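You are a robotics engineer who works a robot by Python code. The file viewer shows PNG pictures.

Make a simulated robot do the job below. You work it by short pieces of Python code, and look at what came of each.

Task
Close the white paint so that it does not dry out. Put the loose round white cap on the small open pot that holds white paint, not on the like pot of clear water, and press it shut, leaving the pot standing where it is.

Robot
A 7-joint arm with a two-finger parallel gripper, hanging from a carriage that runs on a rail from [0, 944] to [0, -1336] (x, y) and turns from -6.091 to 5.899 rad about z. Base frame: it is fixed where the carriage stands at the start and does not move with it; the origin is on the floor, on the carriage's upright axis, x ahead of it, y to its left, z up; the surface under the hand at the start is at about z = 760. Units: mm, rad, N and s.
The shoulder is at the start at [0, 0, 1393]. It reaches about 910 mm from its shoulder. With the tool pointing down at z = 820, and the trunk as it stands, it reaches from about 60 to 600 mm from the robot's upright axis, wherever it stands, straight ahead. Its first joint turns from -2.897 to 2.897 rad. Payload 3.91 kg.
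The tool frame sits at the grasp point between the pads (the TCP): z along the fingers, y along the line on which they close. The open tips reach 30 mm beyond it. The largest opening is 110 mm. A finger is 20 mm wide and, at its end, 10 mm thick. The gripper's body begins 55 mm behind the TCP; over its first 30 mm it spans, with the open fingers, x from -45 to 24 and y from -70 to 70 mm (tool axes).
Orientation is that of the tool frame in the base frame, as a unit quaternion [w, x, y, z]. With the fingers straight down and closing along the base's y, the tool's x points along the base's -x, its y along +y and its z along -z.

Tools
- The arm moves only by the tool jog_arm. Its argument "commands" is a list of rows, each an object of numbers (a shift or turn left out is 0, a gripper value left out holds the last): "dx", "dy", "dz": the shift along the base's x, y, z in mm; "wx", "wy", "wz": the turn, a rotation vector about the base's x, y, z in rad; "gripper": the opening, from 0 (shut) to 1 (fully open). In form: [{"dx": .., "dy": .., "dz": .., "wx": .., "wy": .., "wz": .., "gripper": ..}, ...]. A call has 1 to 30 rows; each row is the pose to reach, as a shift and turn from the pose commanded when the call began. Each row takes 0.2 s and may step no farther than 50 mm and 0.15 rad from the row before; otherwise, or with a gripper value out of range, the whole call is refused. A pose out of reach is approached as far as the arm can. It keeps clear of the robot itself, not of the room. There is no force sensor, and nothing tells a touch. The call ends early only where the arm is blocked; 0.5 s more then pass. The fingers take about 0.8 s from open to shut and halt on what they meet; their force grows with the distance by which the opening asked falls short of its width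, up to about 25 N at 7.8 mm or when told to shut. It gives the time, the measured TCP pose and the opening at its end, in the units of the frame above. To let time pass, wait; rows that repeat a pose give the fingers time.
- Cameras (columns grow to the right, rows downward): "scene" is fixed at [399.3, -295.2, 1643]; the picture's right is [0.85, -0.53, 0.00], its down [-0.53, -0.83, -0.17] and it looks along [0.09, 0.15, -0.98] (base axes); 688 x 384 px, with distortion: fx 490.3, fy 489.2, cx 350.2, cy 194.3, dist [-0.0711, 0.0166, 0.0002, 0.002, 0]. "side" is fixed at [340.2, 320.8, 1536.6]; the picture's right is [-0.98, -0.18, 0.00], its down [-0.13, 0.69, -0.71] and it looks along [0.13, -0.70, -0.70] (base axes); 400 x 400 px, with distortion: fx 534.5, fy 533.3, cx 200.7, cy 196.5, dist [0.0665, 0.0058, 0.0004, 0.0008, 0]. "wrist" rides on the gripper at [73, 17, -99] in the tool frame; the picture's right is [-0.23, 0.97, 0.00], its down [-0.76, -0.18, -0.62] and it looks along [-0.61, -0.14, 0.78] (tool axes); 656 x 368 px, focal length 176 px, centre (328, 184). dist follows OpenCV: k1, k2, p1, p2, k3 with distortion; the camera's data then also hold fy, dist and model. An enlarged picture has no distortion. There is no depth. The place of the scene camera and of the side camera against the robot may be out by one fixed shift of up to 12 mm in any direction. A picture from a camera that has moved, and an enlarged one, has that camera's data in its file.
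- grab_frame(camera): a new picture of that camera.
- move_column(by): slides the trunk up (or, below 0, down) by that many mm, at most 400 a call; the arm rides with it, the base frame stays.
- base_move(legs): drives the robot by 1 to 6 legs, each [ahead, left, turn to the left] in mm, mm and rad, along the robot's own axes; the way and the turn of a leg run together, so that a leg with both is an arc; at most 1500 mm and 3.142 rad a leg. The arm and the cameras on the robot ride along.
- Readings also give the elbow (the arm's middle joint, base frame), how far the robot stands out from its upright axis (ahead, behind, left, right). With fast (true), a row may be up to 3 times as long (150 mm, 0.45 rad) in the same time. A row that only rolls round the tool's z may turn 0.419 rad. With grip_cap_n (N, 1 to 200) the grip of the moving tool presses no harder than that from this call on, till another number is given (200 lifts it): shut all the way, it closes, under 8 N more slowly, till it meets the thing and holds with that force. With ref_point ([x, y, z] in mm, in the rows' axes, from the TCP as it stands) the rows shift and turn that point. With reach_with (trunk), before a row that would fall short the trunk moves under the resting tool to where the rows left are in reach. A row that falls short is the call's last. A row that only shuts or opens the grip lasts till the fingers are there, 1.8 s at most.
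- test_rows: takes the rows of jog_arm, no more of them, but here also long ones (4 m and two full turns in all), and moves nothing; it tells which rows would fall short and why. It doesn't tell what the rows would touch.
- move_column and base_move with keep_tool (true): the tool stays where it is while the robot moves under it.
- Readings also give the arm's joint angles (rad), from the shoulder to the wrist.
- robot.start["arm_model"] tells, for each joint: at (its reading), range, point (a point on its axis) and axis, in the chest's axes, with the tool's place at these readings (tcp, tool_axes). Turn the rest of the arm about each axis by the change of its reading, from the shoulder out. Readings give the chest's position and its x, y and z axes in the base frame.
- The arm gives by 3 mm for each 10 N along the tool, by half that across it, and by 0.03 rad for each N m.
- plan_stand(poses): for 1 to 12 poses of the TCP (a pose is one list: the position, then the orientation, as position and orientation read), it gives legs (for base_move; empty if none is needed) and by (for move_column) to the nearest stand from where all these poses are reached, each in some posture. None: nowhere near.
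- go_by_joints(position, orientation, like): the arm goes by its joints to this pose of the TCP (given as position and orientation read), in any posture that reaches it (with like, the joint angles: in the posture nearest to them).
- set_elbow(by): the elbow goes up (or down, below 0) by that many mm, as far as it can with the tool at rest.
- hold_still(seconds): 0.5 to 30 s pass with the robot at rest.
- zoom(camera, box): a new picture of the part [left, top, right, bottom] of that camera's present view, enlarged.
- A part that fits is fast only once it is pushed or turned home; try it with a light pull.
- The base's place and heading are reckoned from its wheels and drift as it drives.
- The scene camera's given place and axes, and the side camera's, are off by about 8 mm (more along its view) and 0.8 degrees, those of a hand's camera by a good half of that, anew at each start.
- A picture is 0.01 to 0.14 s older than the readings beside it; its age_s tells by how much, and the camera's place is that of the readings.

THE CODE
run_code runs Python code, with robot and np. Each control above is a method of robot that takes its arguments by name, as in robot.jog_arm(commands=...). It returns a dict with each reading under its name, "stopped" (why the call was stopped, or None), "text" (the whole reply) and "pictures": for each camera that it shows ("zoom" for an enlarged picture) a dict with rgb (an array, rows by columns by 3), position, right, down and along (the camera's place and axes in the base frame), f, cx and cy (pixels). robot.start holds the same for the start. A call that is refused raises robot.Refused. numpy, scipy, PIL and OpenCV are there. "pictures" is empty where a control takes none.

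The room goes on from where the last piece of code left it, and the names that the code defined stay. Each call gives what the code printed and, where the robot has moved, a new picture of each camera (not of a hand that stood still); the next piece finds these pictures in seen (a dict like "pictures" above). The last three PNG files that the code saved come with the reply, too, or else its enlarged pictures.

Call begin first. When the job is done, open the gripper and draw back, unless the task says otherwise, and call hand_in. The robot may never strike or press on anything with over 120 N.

Request:
begin()

```text
The code runs in /workdir/runs/start0.
time: 0.0
position: [456.2, 117.1, 971.7]
orientation: [0.0, 0.0, 1.0, 0.0]
gripper_width: 110.3
joint angles: [-0.028, 0.314, -0.274, 1.7, 0.093, -2.002, 0.328]
elbow: [144.3, 13.6, 1067.4]
trunk travel left (down, up): [-396.0, 184.0]
robot x, y, heading: [4.4, -0.7, -0.001]
stands out: [507.0, 94.0, 187.0, 128.0]
chest position: [-0.4, 0.8, 1392.3]
chest axes: [[1.0, 0.0, 0.0], [0.0, 1.0, 0.0], [0.0, 0.0, 1.0]]
at 0 s; pictures: scene, wrist, side
```

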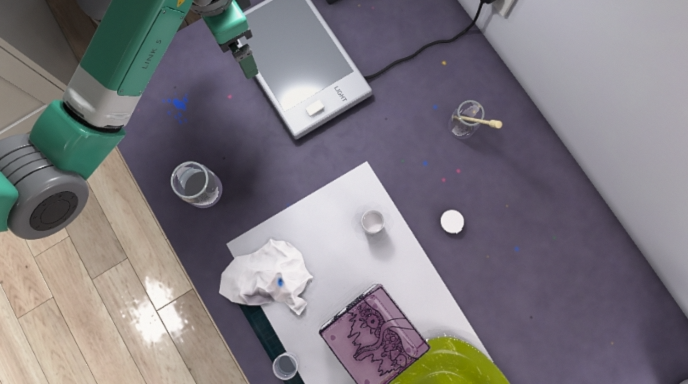

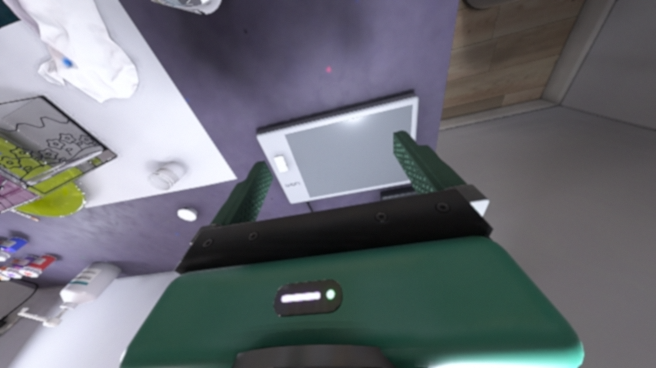

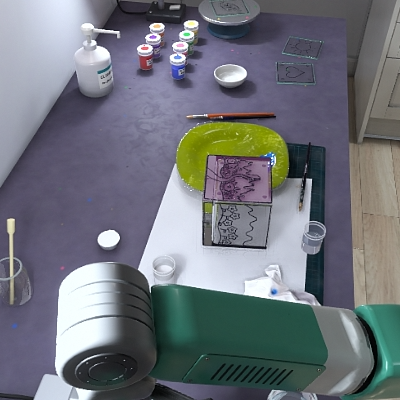

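```python
from PIL import Image
import cv2
print(robot.start.keys())
print(robot.start['arm_model'])
for k,v in robot.start['pictures'].items():
    print(k,{a:b for a,b in v.items() if a!='rgb'})
z1=robot.zoom(camera='scene',box=[345,185,475,255])
z2=robot.zoom(camera='scene',box=[245,335,335,384])
z3=robot.zoom(camera='side',box=[85,215,185,295])
for i,z in enumerate([z1,z2,z3]):
    p=z['pictures']['zoom']; print({a:b for a,b in p.items() if a!='rgb'},p['rgb'].shape)
    Image.fromarray(p['rgb']).save(f'z{i}.png')
```

```text
dict_keys(['stopped', 'text', 'time', 'position', 'orientation', 'gripper_width', 'joint angles', 'elbow', 'trunk travel left (down, up)', 'robot x, y, heading', 'stands out', 'chest position', 'chest axes', 'pictures', 'arm_model'])
{'at': [-0.02862, 0.31398, -0.27349, 1.69978, 0.09163, -2.00119, 0.3276], 'range': [[-2.86234, 2.86234], [-1.15192, 2.16421], [-2.56563, 2.56563], [0.03491, 2.56563], [-2.86234, 2.86234], [-2.00713, 2.00713], [-3.00197, 3.00197]], 'point': [[0.0, 0.0, 102.8], [0.0, 0.0, 0.0], [32.9, 0.9, -101.4], [143.8, 14.2, -327.0], [254.5, 48.2, -315.0], [456.0, 116.7, -217.3], [456.0, 116.7, -287.3]], 'axis': [[0.0, 0.0, -1.0], [0.0285, -0.9996, 0.0], [0.3087, 0.0088, -0.9511], [0.2842, -0.9551, 0.0834], [0.8605, 0.2925, 0.4172], [0.3218, -0.9468, 0.0002], [0.0001, -0.0001, -1.0]], 'slides': [False, False, False, False, False, False, False], 'tcp': [456.0, 116.7, -422.3], 'tool_axes': [[-1.0, 0.0, -0.0001], [0.0, 1.0, -0.0001], [0.0001, -0.0001, -1.0]]}
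scene {'position': array([ 399.3, -295.2, 1643. ]), 'right': array([ 0.8454, -0.5342,  0.    ]), 'down': array([-0.526 , -0.8325, -0.1736]), 'along': array([ 0.0927,  0.1468, -0.9848]), 'f': 490.3, 'cx': 350.2, 'cy': 194.3, 'fy': 489.2, 'dist': array([-0.0711,  0.0166,  0.0002,  0.002 ,  0.    ]), 'model': 'radial', 'age_s': 0.034}
wrist {'position': array([ 382.6,  134.2, 1070.1]), 'right': array([2.274e-01, 9.739e-01, 3.000e-04]), 'down': array([ 0.7616, -0.178 ,  0.6232]), 'along': array([ 0.6069, -0.1415, -0.7821]), 'f': 176.2, 'cx': 328.0, 'cy': 184.0, 'age_s': 0.03}
side {'position': array([ 340.2,  320.8, 1536.6]), 'right': array([-0.9838, -0.1791,  0.    ]), 'down': array([-0.126 ,  0.692 , -0.7108]), 'along': array([ 0.1273, -0.6993, -0.7034]), 'f': 534.5, 'cx': 200.7, 'cy': 196.5, 'fy': 533.3, 'dist': array([0.0665, 0.0058, 0.0004, 0.0008, 0.    ]), 'model': 'radial', 'age_s': 0.035}
{'position': array([ 399.3, -295.2, 1643. ]), 'right': array([ 0.8454, -0.5342,  0.    ]), 'down': array([-0.526 , -0.8325, -0.1736]), 'along': array([ 0.0927,  0.1468, -0.9848]), 'f': 2585.1, 'cx': 27.4, 'cy': 54.4, 'age_s': 0.034} (382, 688, 3)
{'position': array([ 399.3, -295.2, 1643. ]), 'right': array([ 0.8454, -0.5342,  0.    ]), 'down': array([-0.526 , -0.8325, -0.1736]), 'along': array([ 0.0927,  0.1468, -0.9848]), 'f': 3671.0, 'cx': 802.0, 'cy': -1062.3, 'age_s': 0.034} (382, 688, 3)
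{'position': array([ 340.2,  320.8, 1536.6]), 'right': array([-0.9838, -0.1791,  0.    ]), 'down': array([-0.126 ,  0.692 , -0.7108]), 'along': array([ 0.1273, -0.6993, -0.7034]), 'f': 2144.6, 'cx': 462.7, 'cy': -34.8, 'age_s': 0.035} (400, 400, 3)
at 0 s; pictures: z0.png, z1.png, z2.png
```

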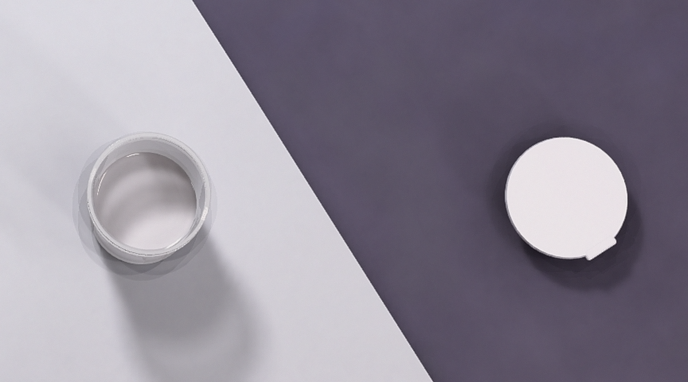

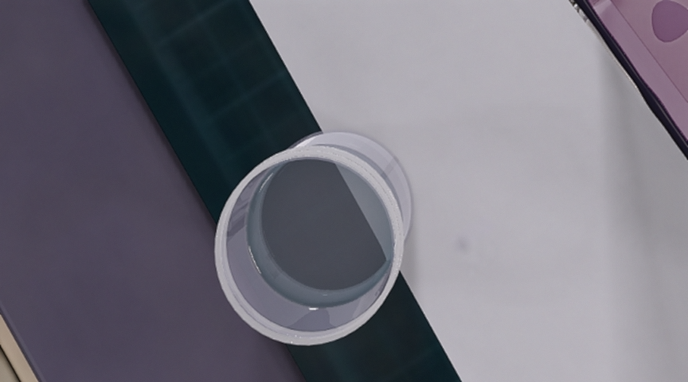

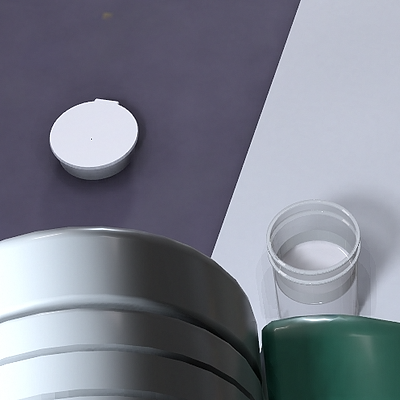

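```python
def ray(p,u,v):
    if 'dist' in p and p.get('dist') is not None:
        K=np.array([[p['f'],0,p['cx']],[0,p.get('fy',p['f']),p['cy']],[0,0,1]])
        x,y=cv2.undistortPoints(np.array([[[u,v]]],float),K,np.array(p['dist']))[0,0]
    else:
        x=(u-p['cx'])/p['f']; y=(v-p['cy'])/p['f']
    d=p['along']+x*p['right']+y*p['down']
    return np.array(p['position']),d/np.linalg.norm(d)
def onz(p,u,v,z):
    o,d=ray(p,u,v); return o+d*(z-o[2])/d[2]
def tri(*rs):
    A=np.zeros((3,3));b=np.zeros(3)
    for o,d in rs:
        M=np.eye(3)-np.outer(d,d);A+=M;b+=M@o
    X=np.linalg.solve(A,b)
    return X,[np.linalg.norm(np.cross(X-o,d)) for o,d in rs]
def proj(p,X):
    d=np.array(X)-p['position']; z=d@p['along']
    return np.array([p['cx']+p['f']*(d@p['right'])/z,p['cy']+p['f']*(d@p['down'])/z]).T
A=z1['pictures']['zoom'];B=z3['pictures']['zoom']
print('cap',tri(ray(A,566,198),ray(B,94,133)))
print('pot',tri(ray(A,147,194),ray(B,313,235)))
def zm(cam,box,name=None,scale=1):
    p=robot.zoom(camera=cam,box=box)['pictures']['zoom']
    if name:
        im=Image.fromarray(p['rgb'])
        if scale!=1: im=im.resize((int(im.width*scale),int(im.height*scale)),Image.LANCZOS)
        im.save(name)
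    return p
s_cap=zm('side',[88,220,128,260],'z0.png',2)
s_pot=zm('side',[140,250,190,300],'z1.png',2)
s_wat=zm('side',[288,212,338,262],'z2.png',2)
```

```text
cap (array([ 620.85780264, -303.06488579,  765.58185307]), [np.float64(9.99084670972153), np.float64(9.99084670972129)])
pot (array([ 495.47792457, -229.12347462,  810.38948218]), [np.float64(9.626362296586768), np.float64(9.62636229658681)])
at 0 s; pictures: z0.png, z1.png, z2.png
```

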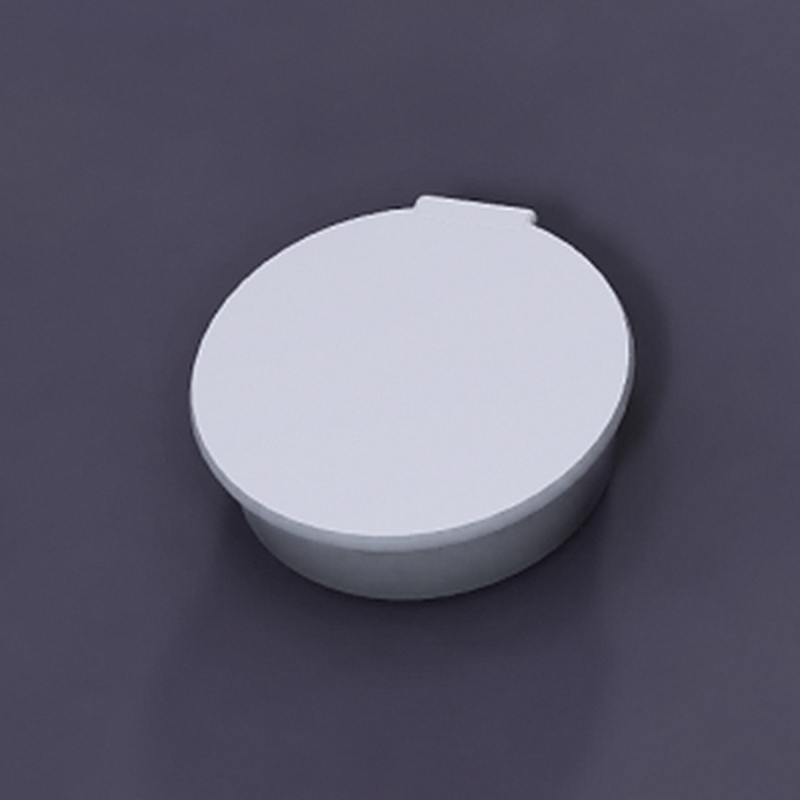

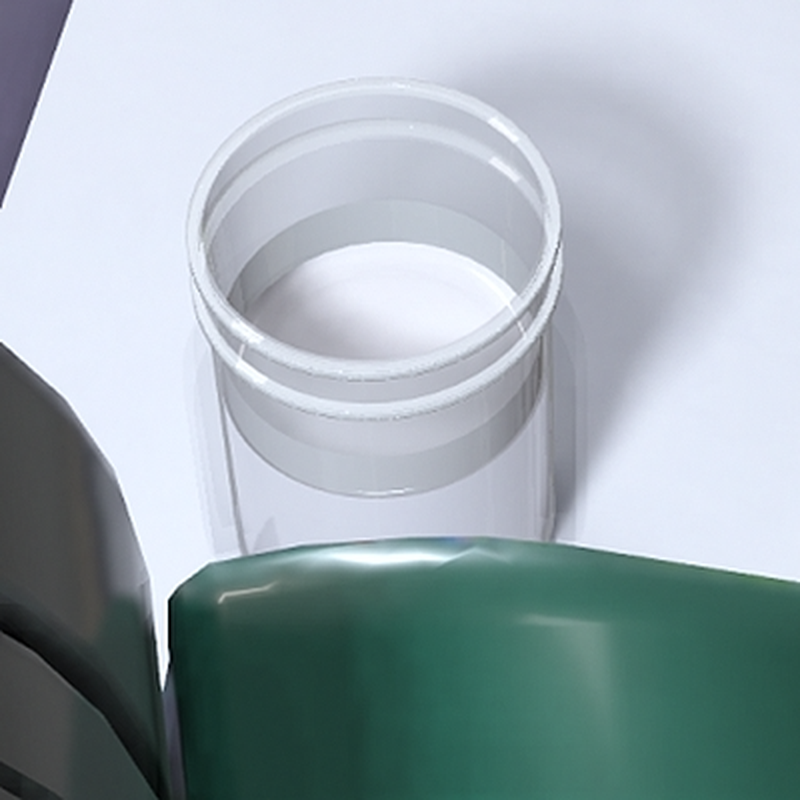

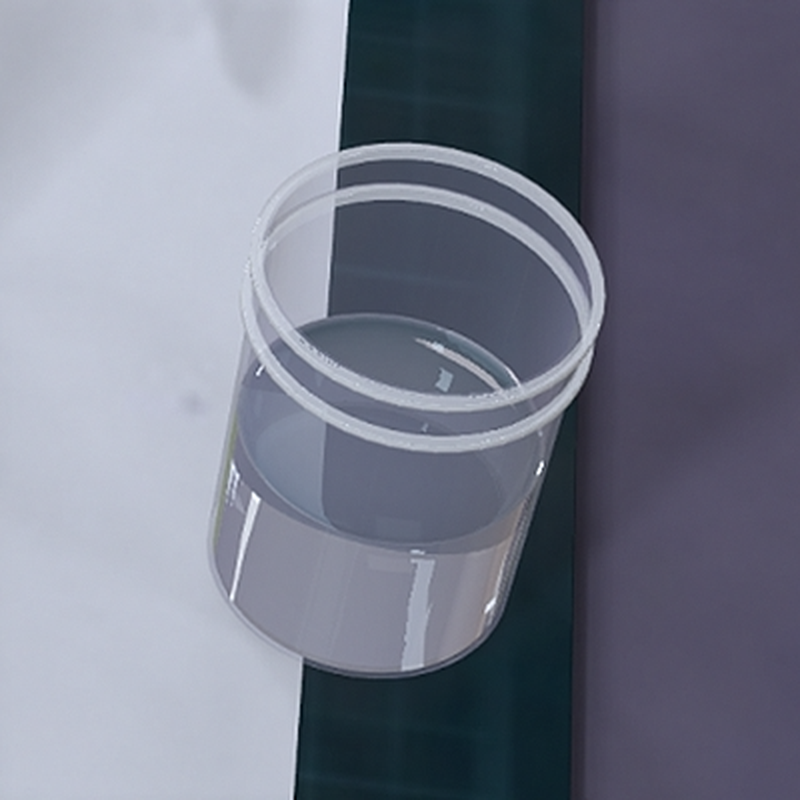

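```python
q=[0,0,1,0]
print(robot.plan_stand(poses=[[620,-303,790]+q,[620,-303,900]+q,[495,-229,820]+q,[495,-229,920]+q])['text'])
S=robot.start['pictures']['scene']
for n,(u,v,z) in dict(glass=(195,182,860),glassbase=(203,190,760),brushglass=(467,115,830),brushtip=(500,124,900),edge1=(120,150,760),edge2=(245,380,760),wall=(500,50,760),wall2=(685,325,760),pad=(370,95,770),water=(285,366,810)).items():
    print(n,onz(S,u,v,z).round())
```

```text
legs: [[0.0, -224.8, 0.0]]
by: -300.0
glass [268. -25. 860.]
glassbase [257. -12. 760.]
brushglass [ 723. -164.  830.]
brushtip [ 731. -215.  900.]
edge1 [159. 142. 760.]
edge2 [ 152. -343.  760.]
wall [883. -77. 760.]
wall2 [ 864. -688.  760.]
pad [614. -24. 770.]
water [ 234. -356.  810.]
at 0 s; pictures: scene, wrist, side
```

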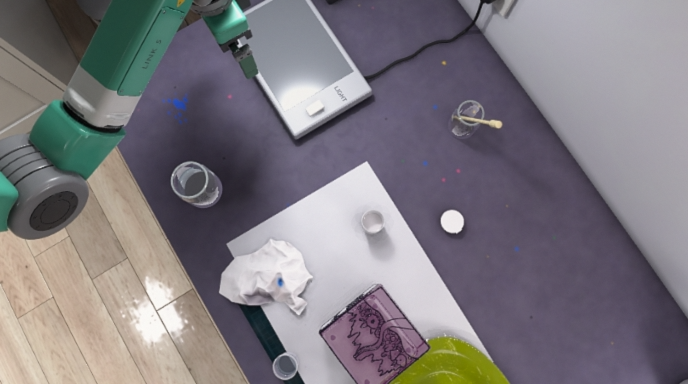

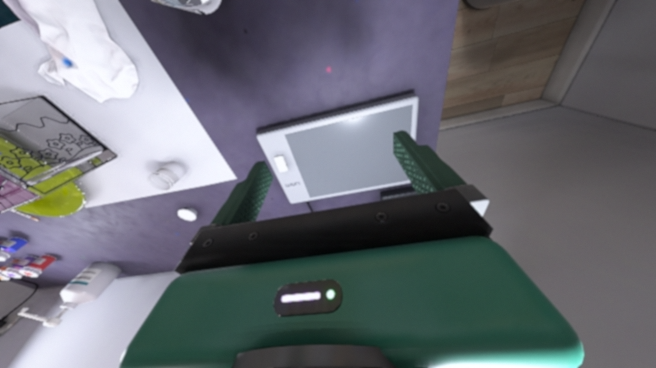

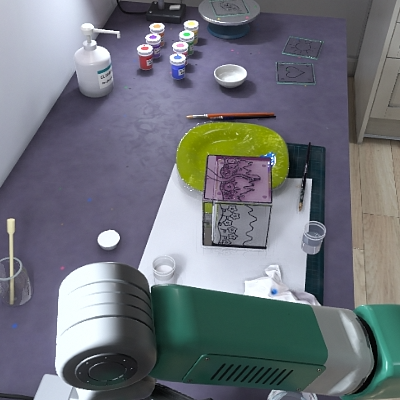

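```python
D=robot.start['pictures']['side']
print('brush tip',tri(ray(S,501,125),ray(D,11,219)))
print('brush glass rim',tri(ray(S,470,113),ray(D,8,268)))
print('stand top',tri(ray(S,381,283),ray(D,203,203)))
def show(r):
    for k in ['stopped','position','orientation','gripper_width','joint angles','elbow','trunk travel left (down, up)','robot x, y, heading']:
        print(k,':',r.get(k))
r=robot.base_move(legs=[[0,-260,0]]); show(r)
```

```text
brush tip (array([ 745.1622811 , -214.6362716 ,  888.67024461]), [np.float64(7.899894756582984), np.float64(7.899894756582934)])
brush glass rim (array([ 739.99890204, -160.9418614 ,  828.22368605]), [np.float64(9.311559703432062), np.float64(9.311559703432325)])
stand top (array([ 445.2384237 , -322.98078639,  874.5096216 ]), [np.float64(7.977604730991442), np.float64(7.977604730991477)])
stopped : None
position : [455.9, -141.7, 970.7]
orientation : [0.0, -0.001, 1.0, 0.0]
gripper_width : 110.3
joint angles : [-0.028, 0.314, -0.274, 1.7, 0.093, -2.0, 0.328]
elbow : [146.1, -241.2, 1066.0]
trunk travel left (down, up) : [-396.0, 184.0]
robot x, y, heading : [-0.7, -257.6, 0.002]
at 2 s; pictures: scene, wrist, side
```

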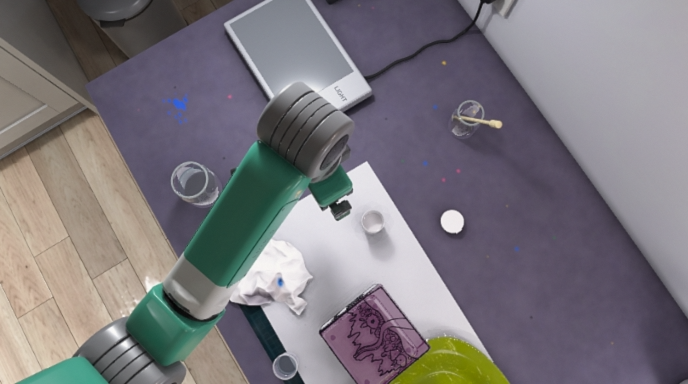

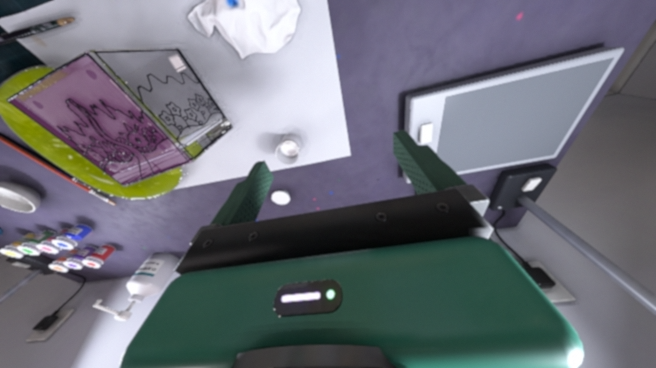

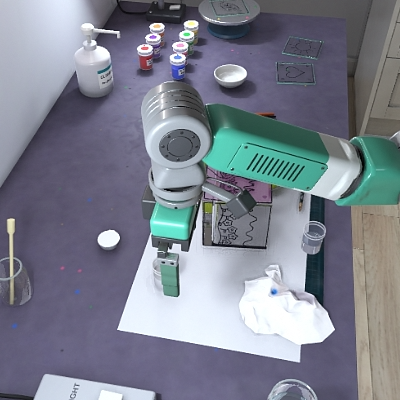

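```python
from scipy.spatial.transform import Rotation as R
from scipy.optimize import least_squares
AM=robot.start['arm_model']
def fk(q,chest):
    Rm=np.eye(3);t=np.zeros(3);pts=[]
    for i in range(7):
        p=np.array(AM['point'][i]);a=np.array(AM['axis'][i]);a/=np.linalg.norm(a)
        pts.append(Rm@p+t+chest)
        Ri=R.from_rotvec(a*(q[i]-AM['at'][i])).as_matrix()
        t=t+Rm@(p-Ri@p);Rm=Rm@Ri
    return Rm@np.array(AM['tcp'])+t+chest,Rm@np.array(AM['tool_axes']).T,pts
def Rtool(yaw): return R.from_rotvec([0,0,yaw]).as_matrix()@np.diag([-1.,1,-1])
lo,hi=np.array(AM['range']).T
def ik(P,yaw,chest,q0,j3=None):
    def f(q):
        p,M,_=fk(q,chest)
        e=list((p-P)/100)+list(R.from_matrix(M@Rtool(yaw).T).as_rotvec())
        if j3 is not None: e.append(0.1*(q[2]-j3))
        return e
    s=least_squares(f,np.clip(q0,lo+1e-3,hi-1e-3),bounds=(lo,hi))
    return s.x,np.abs(s.fun[:6]).max(),fk(s.x,chest)[2][3]
np.set_printoptions(suppress=True,precision=3,linewidth=160)
q0=np.array(r['joint angles'])
for dz in [-100,-150,-200]:
    ch=np.array([0,-257.6,1392+dz])
    for P in [[620,-303,795],[620,-303,900],[495,-229,835],[495,-229,900]]:
        for j3 in [-0.3,-1.0]:
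            q,e,el=ik(np.array(P),0,ch,q0,j3); print(dz,P,j3,q,round(e,4),el.round())
```

```text
-100 [620, -303, 795] -0.3 [ 0.177  0.821 -0.3    0.655  0.219 -1.456  0.006] 0.0 [ 282. -297. 1076.]
-100 [620, -303, 795] -1.0 [ 0.372  0.936 -1.     0.655  0.764 -1.364  0.179] 0.0 [ 289. -337. 1097.]
-100 [620, -303, 900] -0.3 [ 0.22   0.799 -0.3    1.008  0.218 -1.779  0.038] 0.0 [ 275. -308. 1070.]
-100 [620, -303, 900] -1.0 [ 0.504  0.967 -1.     1.008  0.768 -1.644  0.29 ] 0.0 [ 282. -377. 1107.]
-100 [495, -229, 835] -0.3 [ 0.171  0.36  -0.3    1.533  0.109 -1.877  0.144] 0.0 [ 158. -274.  972.]
-100 [495, -229, 835] -1.0 [ 0.644  0.515 -1.     1.533  0.44  -1.807  0.401] 0.0 [ 173. -348.  993.]
-100 [495, -229, 900] -0.3 [ 0.401  0.45  -0.601  1.663  0.279 -2.007  0.277] 0.0178 [ 176. -309.  985.]
-100 [495, -229, 900] -1.0 [ 0.651  0.594 -1.     1.651  0.53  -1.947  0.472] 0.0 [ 191. -363. 1009.]
-150 [620, -303, 795] -0.3 [ 0.204  0.789 -0.3    0.863  0.211 -1.628  0.023] 0.0 [ 274. -303. 1017.]
-150 [620, -303, 795] -1.0 [ 0.454  0.934 -1.     0.863  0.744 -1.515  0.241] 0.0 [ 282. -360. 1047.]
-150 [620, -303, 900] -0.3 [ 0.229  0.833 -0.3    1.096  0.233 -1.897  0.052] 0.0 [ 282. -312. 1029.]
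-150 [620, -303, 900] -1.0 [ 0.531  1.018 -1.     1.096  0.813 -1.74   0.331] 0.0 [ 286. -389. 1072.]
-150 [495, -229, 835] -0.3 [ 0.173  0.399 -0.3    1.627  0.127 -2.007  0.159] 0.0 [ 170. -276.  928.]
-150 [495, -229, 835] -1.0 [ 0.651  0.572 -1.     1.627  0.505 -1.917  0.453] 0.0 [ 186. -359.  954.]
-150 [495, -229, 900] -0.3 [ 0.683  0.702 -1.049  1.72   0.674 -2.007  0.574] 0.009 [ 210. -386.  983.]
-150 [495, -229, 900] -1.0 [ 0.687  0.715 -1.067  1.717  0.687 -2.007  0.587] 0.0008 [ 212. -389.  986.]
-200 [620, -303, 795] -0.3 [ 0.219  0.797 -0.3    0.997  0.217 -1.766  0.037] 0.0 [ 275. -308.  969.]
-200 [620, -303, 795] -1.0 [ 0.5    0.963 -1.     0.997  0.764 -1.633  0.286] 0.0 [ 281. -376. 1006.]
-200 [620, -303, 900] -0.3 [ 0.234  0.884 -0.3    1.153  0.254 -2.002  0.068] 0.0 [ 292. -316.  994.]
-200 [620, -303, 900] -1.0 [ 0.547  1.084 -1.     1.153  0.874 -1.82   0.37 ] 0.0 [ 293. -399. 1043.]
-200 [495, -229, 835] -0.3 [ 0.649  0.638 -0.984  1.704  0.587 -2.007  0.511] 0.0093 [ 201. -371.  919.]
-200 [495, -229, 835] -1.0 [ 0.658  0.656 -1.011  1.699  0.607 -2.007  0.529] 0.0001 [ 204. -375.  922.]
-200 [495, -229, 900] -0.3 [ 0.729  0.883 -1.153  1.764  0.901 -2.007  0.727] 0.008 [ 235. -422.  978.]
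-200 [495, -229, 900] -1.0 [ 0.729  0.891 -1.161  1.762  0.907 -2.007  0.733] 0.0015 [ 236. -422.  980.]
at 2 s; pictures: none, as the robot has not moved
```

```python
st={'r':r}
def pose(r=None):
    r=r or st['r']; w,x,y,z=r['orientation']
    return np.array(r['position'],float),R.from_quat([x,y,z,w])
cmd={'P':np.array(r['position'],float),'R':R.from_matrix(Rtool(0))}
def go(P=None,yaw=None,g=None,step=25,rot=0.12,hold=1,Rm=None,**kw):
    # move relative to my record of the commanded pose
    P=cmd['P'].copy() if P is None else np.array(P,float)
    Rt=cmd['R'] if yaw is None else R.from_matrix(Rtool(yaw))
    if Rm is not None: Rt=Rm
    d=P-cmd['P']; w=(Rt*cmd['R'].inv()).as_rotvec()
    n=int(max(1,np.ceil(np.linalg.norm(d)/step),np.ceil(np.linalg.norm(w)/rot)))
    assert n+hold<=30
    rows=[]
    for i in list(range(1,n+1))+[n]*hold:
        s=i/n; row=dict(dx=d[0]*s,dy=d[1]*s,dz=d[2]*s,wx=w[0]*s,wy=w[1]*s,wz=w[2]*s)
        if g is not None: row['gripper']=g
        rows.append({k:float(v) for k,v in row.items()})
    r=robot.jog_arm(commands=rows,**kw); st['r']=r
    cmd['P']=P;cmd['R']=Rt
    p,Rq=pose()
    print('pos',p,'err',(p-P).round(1),'roterr',(Rq*Rt.inv()).as_rotvec().round(4),'g',r['gripper_width'],'stopped',r['stopped'],'elbow',r['elbow'],'q',r['joint angles'])
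    return r
r=go([560,-240,970])
r=robot.move_column(by=-30); st['r']=r; show(r)
r=robot.move_column(by=-70,keep_tool=True); st['r']=r; show(r)
print(r['text'])
```

```text
pos [ 560.2 -237.9  969.5] err [ 0.2  2.1 -0.5] roterr [0.    0.    0.002] g 110.3 stopped None elbow [220.4, -274.9, 1111.5] q [0.099, 0.564, -0.208, 1.307, 0.115, -1.859, 0.11]
stopped : None
position : [559.6, -238.5, 941.2]
orientation : [0.0, -0.001, 1.0, 0.0]
gripper_width : 110.3
joint angles : [0.105, 0.562, -0.216, 1.307, 0.119, -1.855, 0.113]
elbow : [220.1, -270.1, 1082.3]
trunk travel left (down, up) : [-366.0, 214.0]
robot x, y, heading : [-1.1, -255.0, -0.001]
stopped : None
position : [559.4, -238.5, 940.7]
orientation : [0.0, -0.001, 1.0, 0.0]
gripper_width : 110.3
joint angles : [0.255, 0.649, -0.442, 1.424, 0.288, -2.009, 0.23]
elbow : [240.3, -303.7, 1032.3]
trunk travel left (down, up) : [-296.0, 284.0]
robot x, y, heading : [-1.1, -254.9, -0.001]
time: 8.1
position: [559.4, -238.5, 940.7]
orientation: [0.0, -0.001, 1.0, 0.0]
gripper_width: 110.3
joint angles: [0.255, 0.649, -0.442, 1.424, 0.288, -2.009, 0.23]
elbow: [240.3, -303.7, 1032.3]
trunk travel left (down, up): [-296.0, 284.0]
robot x, y, heading: [-1.1, -254.9, -0.001]
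stands out: [608.0, 94.0, 94.0, 128.0]
chest position: [-0.1, -258.4, 1294.1]
chest axes: [[1.0, 0.0015, 0.0], [-0.0015, 1.0, 0.0001], [0.0, -0.0001, 1.0]]
at 8 s; pictures: scene, wrist, side
```

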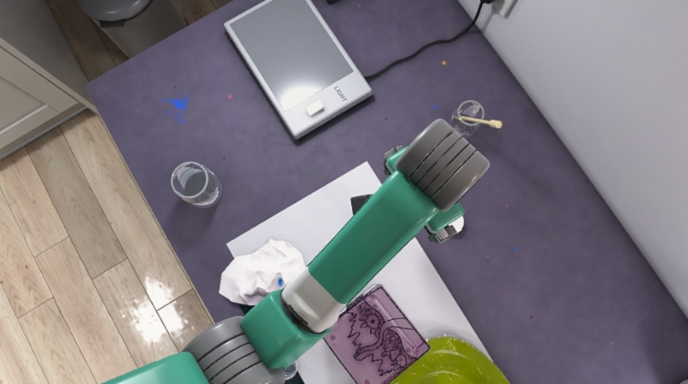

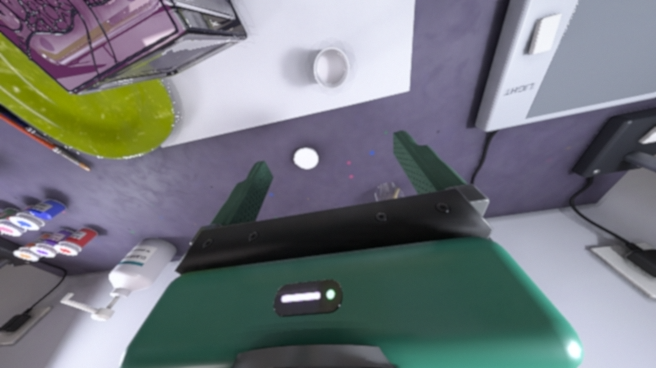

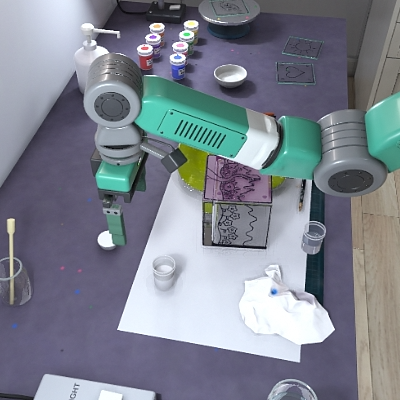

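```python
cmd['P']=pose()[0].copy()
views=[]
def wz(X,half=55,name=None,scale=1):
    w=robot.grab_frame(camera='wrist')['pictures']['wrist']
    u,v=proj(w,X); hh=half*368/656
    u=np.clip(u,half,656-half); v=np.clip(v,hh,368-hh)
    rr=robot.zoom(camera='wrist',box=[int(u-half),int(v-hh),int(u+half),int(v+hh)])
    p=rr['pictures']['zoom']
    p['tcp']=pose(rr) if 'position' in rr else pose()
    if name:
        im=Image.fromarray(p['rgb']); im=im.resize((int(im.width*scale),int(im.height*scale)),Image.LANCZOS); im.save(name)
    return p
a=wz([620,-303,772],name='z0.png',scale=1.5); b=wz([495,-229,800],name='z1.png',scale=1.5)
print({k:v for k,v in a.items() if k!='rgb'})
print({k:v for k,v in b.items() if k!='rgb'})
views.append((a,b))
s_pot=zm('side',[135,245,195,305],'z2.png',2)
```

```text
{'position': array([ 486.2, -222.6, 1038.8]), 'right': array([0.226, 0.974, 0.001]), 'down': array([ 0.763, -0.177,  0.622]), 'along': array([ 0.606, -0.14 , -0.783]), 'f': 1050.9, 'cx': 500.9, 'cy': 359.9, 'age_s': 0.042, 'tcp': (array([ 559.4, -238.5,  940.7]), Rotation.from_matrix(array([[-1.   , -0.002,  0.   ],
                            [-0.002,  1.   ,  0.   ],
                            [-0.   ,  0.   , -1.   ]])))}
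{'position': array([ 486.2, -222.6, 1038.8]), 'right': array([0.226, 0.974, 0.001]), 'down': array([ 0.763, -0.177,  0.622]), 'along': array([ 0.606, -0.14 , -0.783]), 'f': 1046.0, 'cx': 357.7, 'cy': 949.7, 'age_s': 0.042, 'tcp': (array([ 559.4, -238.5,  940.7]), Rotation.from_matrix(array([[-1.   , -0.002,  0.   ],
                            [-0.002,  1.   ,  0.   ],
                            [-0.   ,  0.   , -1.   ]])))}
at 8 s; pictures: z0.png, z1.png, z2.png
```

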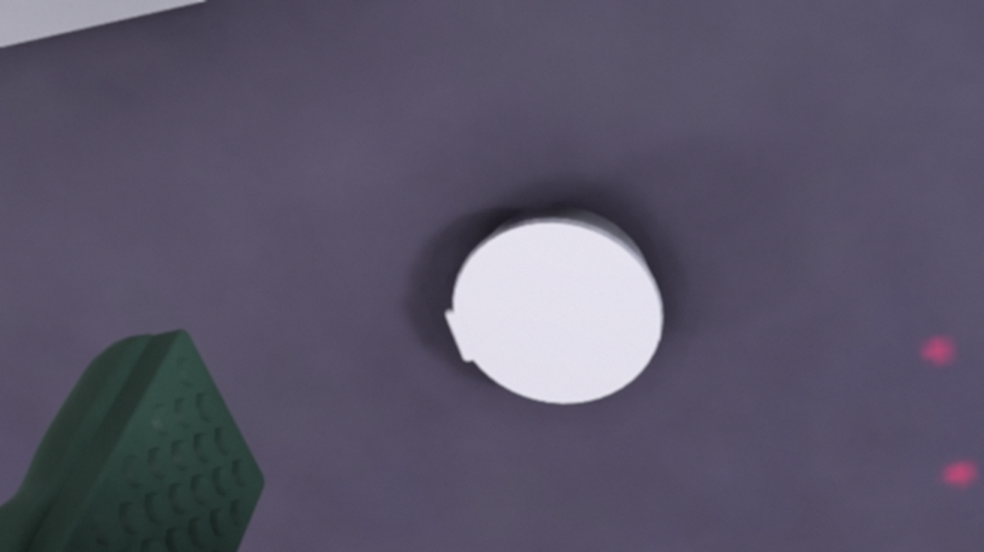

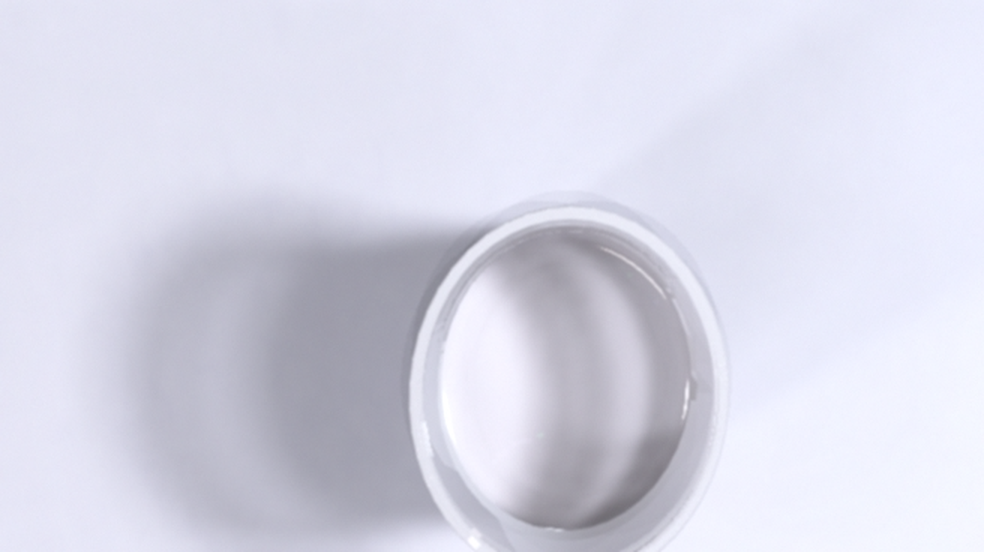

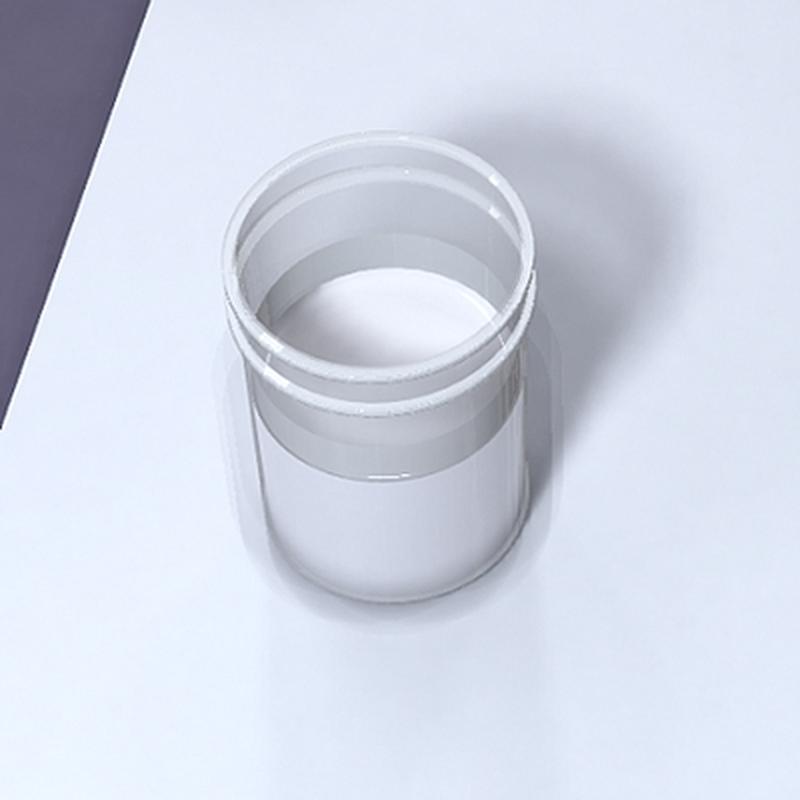

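```python
capviews=[a]; fulls=[]
capX=np.array([620,-300,772.])
def capshot():
    w=robot.grab_frame(camera='wrist')['pictures']['wrist']; w['tcp']=pose(); fulls.append(w)
    p=wz(capX,half=70); capviews.append(p); return p
for P,yaw in [([600,-290,900],0),([615,-295,850],0),([615,-295,850],0.8),([615,-295,850],1.57),([600,-300,900],1.57),([600,-300,900],-0.7),([615,-295,860],-1.57)]:
    go(P,yaw,hold=3); capshot()
ims=[cv2.resize(p['rgb'],(492,276)) for p in capviews]
Image.fromarray(np.vstack([np.hstack(ims[i:i+2]) for i in range(0,8,2)])).save('z0.png')
```

```text
pos [ 599.3 -290.8  900.4] err [-0.7 -0.8  0.4] roterr [0.    0.    0.002] g 110.3 stopped None elbow [257.9, -319.2, 1051.2] q [0.288, 0.735, -0.422, 1.15, 0.288, -1.827, 0.11]
pos [ 613.9 -294.5  849.2] err [-1.1  0.5 -0.8] roterr [0.    0.    0.002] g 110.3 stopped None elbow [268.2, -310.8, 1063.6] q [0.251, 0.777, -0.417, 0.92, 0.288, -1.649, 0.077]
pos [ 614.2 -295.1  848.8] err [-0.8 -0.1 -1.2] roterr [-0.002 -0.001  0.004] g 110.3 stopped None elbow [268.9, -324.7, 1064.8] q [0.307, 0.796, -0.55, 0.92, 0.382, -1.632, -0.681]
pos [ 615.  -294.7  848.8] err [ 0.   0.3 -1.2] roterr [-0.003  0.     0.004] g 110.3 stopped None elbow [267.8, -332.8, 1072.3] q [0.354, 0.824, -0.674, 0.915, 0.473, -1.609, -1.41]
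pos [ 599.3 -300.3  898.5] err [-0.7 -0.3 -1.5] roterr [-0.003  0.     0.004] g 110.3 stopped None elbow [258.7, -351.4, 1064.4] q [0.442, 0.798, -0.707, 1.141, 0.492, -1.777, -1.367]
pos [ 599.7 -300.1  900.2] err [-0.3 -0.1  0.2] roterr [0.001 0.002 0.002] g 110.3 stopped None elbow [259.1, -298.9, 1048.9] q [0.194, 0.717, -0.22, 1.136, 0.15, -1.84, 0.716]
pos [ 614.1 -294.5  857.7] err [-0.9  0.5 -2.3] roterr [-0.003 -0.     0.002] g 110.3 stopped None elbow [270.6, -280.8, 1058.5] q [0.096, 0.747, -0.08, 0.949, 0.051, -1.691, 1.539]
at 23 s; pictures: scene, wrist, side, z0.png
```

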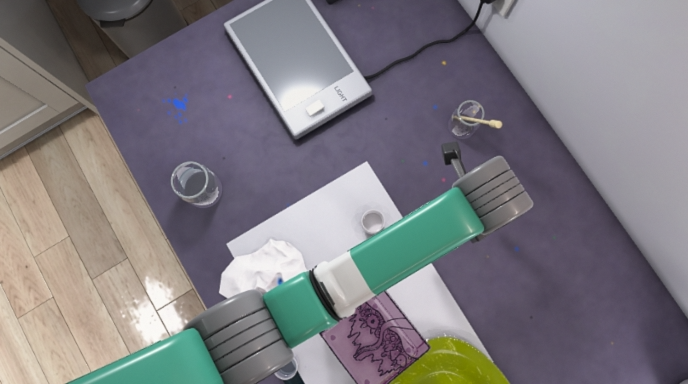

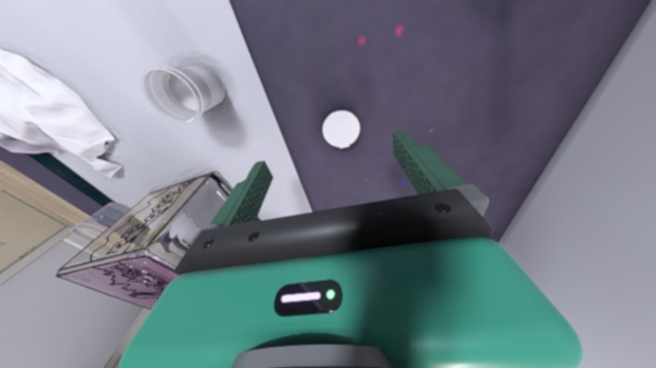

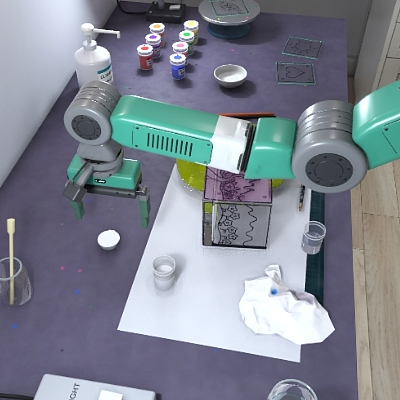

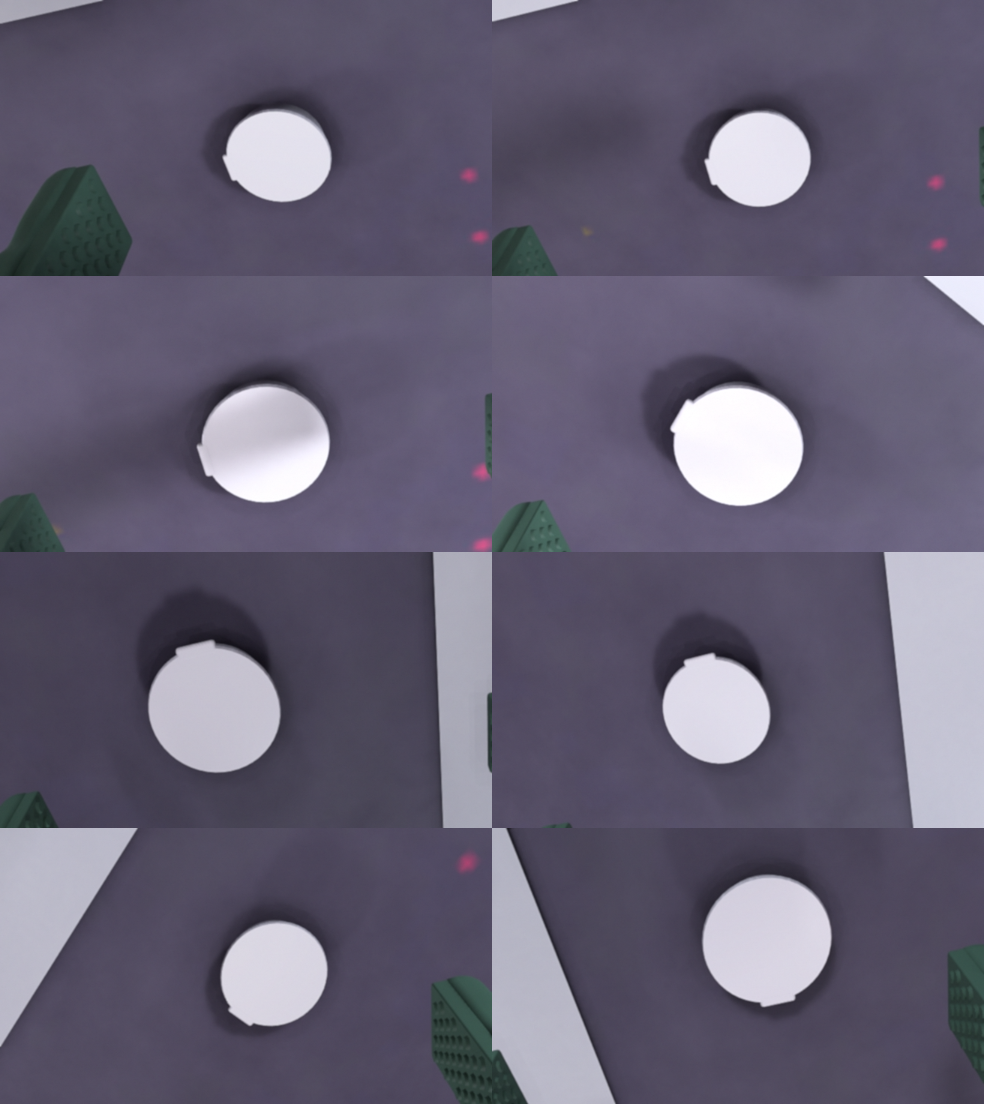

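```python
def capcontour(p):
    g=cv2.GaussianBlur(p['rgb'].astype(np.float32).mean(2),(0,0),0.7)
    g4=cv2.resize(g,None,fx=4,fy=4,interpolation=cv2.INTER_CUBIC)
    m=(g4>150).astype(np.uint8)
    cs,_=cv2.findContours(m,cv2.RETR_EXTERNAL,cv2.CHAIN_APPROX_NONE)
    c0=proj(p,capX)*4
    c=min([c for c in cs if len(c)>800],key=lambda c:np.linalg.norm(c[:,0].mean(0)-c0))[:,0].astype(float)
    return ((c+0.5)/4-0.5)[::15]
# camera in tool frame (nominal)
def cam_tool(p):
    P,Rq=p['tcp']; M=Rq.as_matrix()
    return M.T@(p['position']-P), M.T@np.array([p['right'],p['down'],p['along']]).T
ct=[cam_tool(p) for p in capviews]
for c in ct: print(c[0],c[1].ravel())
t0=np.mean([c[0] for c in ct],0); R0=R.from_matrix([c[1] for c in ct]).mean()
def camw(p,cal):
    P,Rq=p['tcp']
    Cn=R.from_matrix(np.array([p['right'],p['down'],p['along']]).T)
    return p['position']+Rq.apply(cal[:3]), (Cn*R.from_rotvec(cal[3:6])).as_matrix()
def rays(p,uv,cal):
    o,M=camw(p,cal); uv=np.atleast_2d(uv)
    d=np.c_[(uv[:,0]-p['cx'])/p['f'],(uv[:,1]-p['cy'])/p['f'],np.ones(len(uv))]@M.T
    return o,d
def plane(p,uv,z,cal):
    o,d=rays(p,uv,cal); return o+d*((z-o[2])/d[:,2])[:,None]
def projc(p,X,cal):
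    o,M=camw(p,cal); c=(np.atleast_2d(X)-o)@M
    return np.c_[p['cx']+p['f']*c[:,0]/c[:,2],p['cy']+p['f']*c[:,1]/c[:,2]]
cc=[capcontour(p) for p in capviews]
def res(x):
    cal=x[:6];e=[]
    for p,c in zip(capviews,cc):
        Q=plane(p,c,x[8],cal); e.append(np.linalg.norm(Q[:,:2]-x[6:8],axis=1)-x[9])
    return np.r_[np.concatenate(e),cal[:3]/4*0.5,cal[3:]/0.008*0.5]
s=least_squares(res,np.r_[np.zeros(6),capX,20.7],loss='soft_l1',f_scale=0.3,x_scale=[1,1,1,.005,.005,.005,1,1,1,1])
print(s.x, np.median(np.abs(s.fun)))
cal=s.x[:6]
def fitc(Q):
    f=lambda x:np.linalg.norm(Q[:,:2]-x[:2],axis=1)-x[2]
    return least_squares(f,np.r_[Q[:,:2].mean(0),20],loss='cauchy',f_scale=0.2).x
for p,c in zip(capviews,cc): print(fitc(plane(p,c,s.x[8],cal)))
def wbox(box,name=None,scale=1.5):
    rr=robot.zoom(camera='wrist',box=box); p=rr['pictures']['zoom']; p['tcp']=pose(); p['g']=st['r']['gripper_width']
    if name:
        im=Image.fromarray(p['rgb']); im=im.resize((int(im.width*scale),int(im.height*scale)),Image.LANCZOS); im.save(name)
    return p
fL=wbox([205,145,315,207],'z0.png'); fR=wbox([355,115,465,177],'z1.png')
for p in (fL,fR):
    P,Rq=p['tcp']
    print([ (projc(p,P+Rq.apply([x,y,30]),cal)*1.5).round() for x in(-10,10) for y in (-55.15,55.15)])
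```

```text
[ 73.168  16.046 -98.1  ] [-0.227 -0.762 -0.606  0.974 -0.179 -0.141 -0.001 -0.622  0.783]
[ 73.565  17.347 -99.5  ] [-0.227 -0.762 -0.607  0.974 -0.177 -0.142  0.001 -0.623  0.782]
[  70.969   15.542 -100.7  ] [-0.228 -0.761 -0.607  0.974 -0.178 -0.143  0.    -0.624  0.782]
[ 72.036  17.261 -99.576] [-0.225 -0.763 -0.607  0.974 -0.176 -0.14  -0.    -0.622  0.783]
[ 73.537  15.308 -98.992] [-0.227 -0.762 -0.607  0.974 -0.177 -0.142  0.001 -0.624  0.782]
[  73.139   15.907 -100.193] [-0.226 -0.762 -0.608  0.974 -0.177 -0.141 -0.    -0.624  0.782]
[ 72.53   17.567 -98.176] [-0.227 -0.761 -0.608  0.974 -0.177 -0.142  0.001 -0.625  0.781]
[ 75.169  17.613 -99.513] [-0.229 -0.76  -0.608  0.973 -0.181 -0.141 -0.002 -0.624  0.782]
[   0.854    2.305   15.281    0.012    0.001   -0.019  630.935 -294.441  746.452   20.927] 0.2466037170891937
[ 630.899 -294.414   20.847]
[ 630.761 -293.974   20.922]
[ 632.587 -295.738   21.004]
[ 630.274 -293.461   21.127]
[ 630.956 -294.596   20.829]
[ 630.974 -294.231   20.953]
[ 630.932 -294.449   20.723]
[ 630.852 -294.098   20.802]
[array([[542., 436.]]), array([[1716.,  238.]]), array([[446., 270.]]), array([[1721.,   34.]])]
[array([[-794.,  703.]]), array([[381., 505.]]), array([[-889.,  537.]]), array([[386., 301.]])]
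at 23 s; pictures: z0.png, z1.png
```

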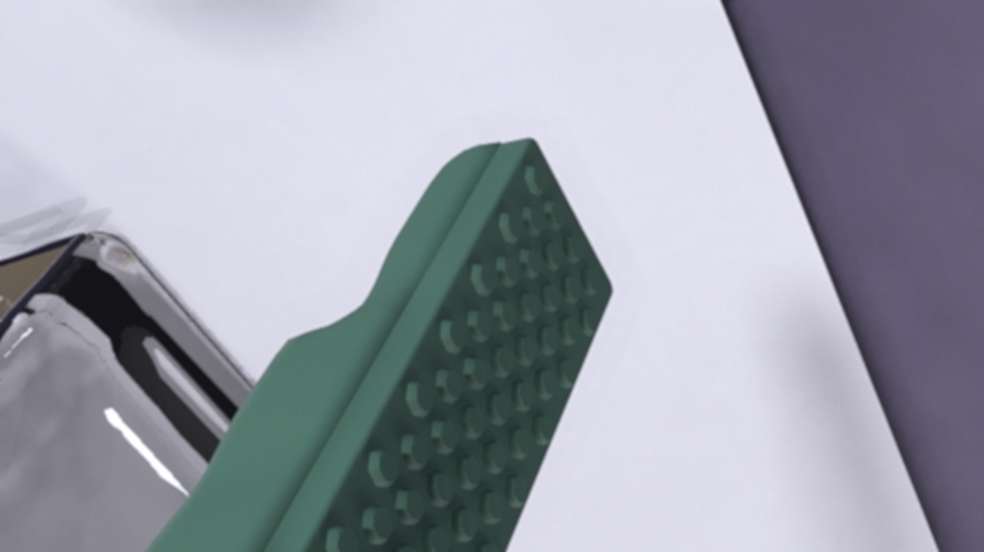

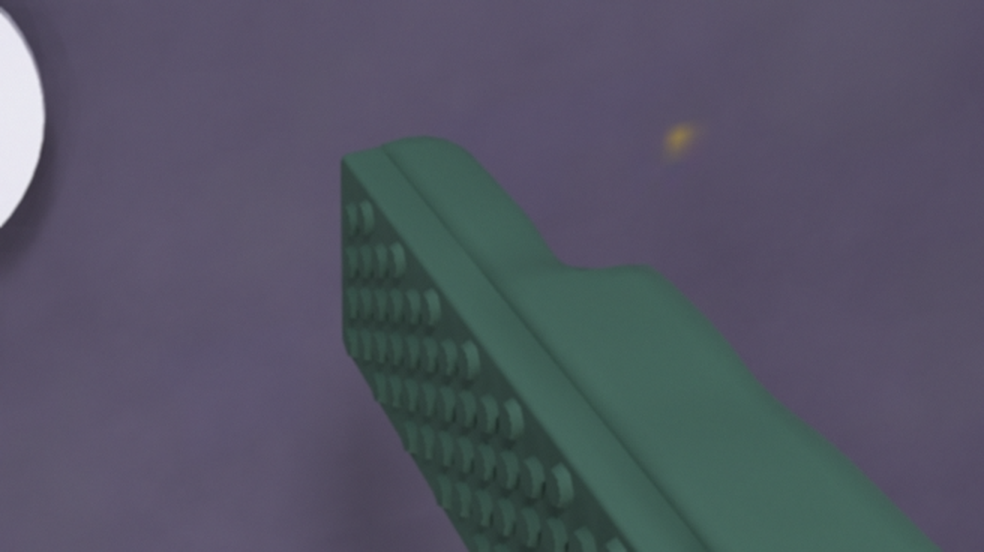

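```python
go([590,-270,900],yaw=0,g=0.4,hold=6)
f2=wbox([275,125,385,187],'z0.png')
f2a=wbox([280,135,330,175],'z1.png'); f2b=wbox([335,125,385,165],'z2.png')
print(f2['g'],f2a['rgb'].shape)
```

```text
pos [ 591.5 -271.3  898.4] err [ 1.5 -1.3 -1.6] roterr [ 0.    -0.002  0.   ] g 43.5 stopped None elbow [251.9, -305.7, 1041.6] q [0.232, 0.695, -0.365, 1.201, 0.241, -1.852, 0.124]
43.5 (368, 656, 3)
at 27 s; pictures: scene, wrist, side, z0.png, z1.png, z2.png
```

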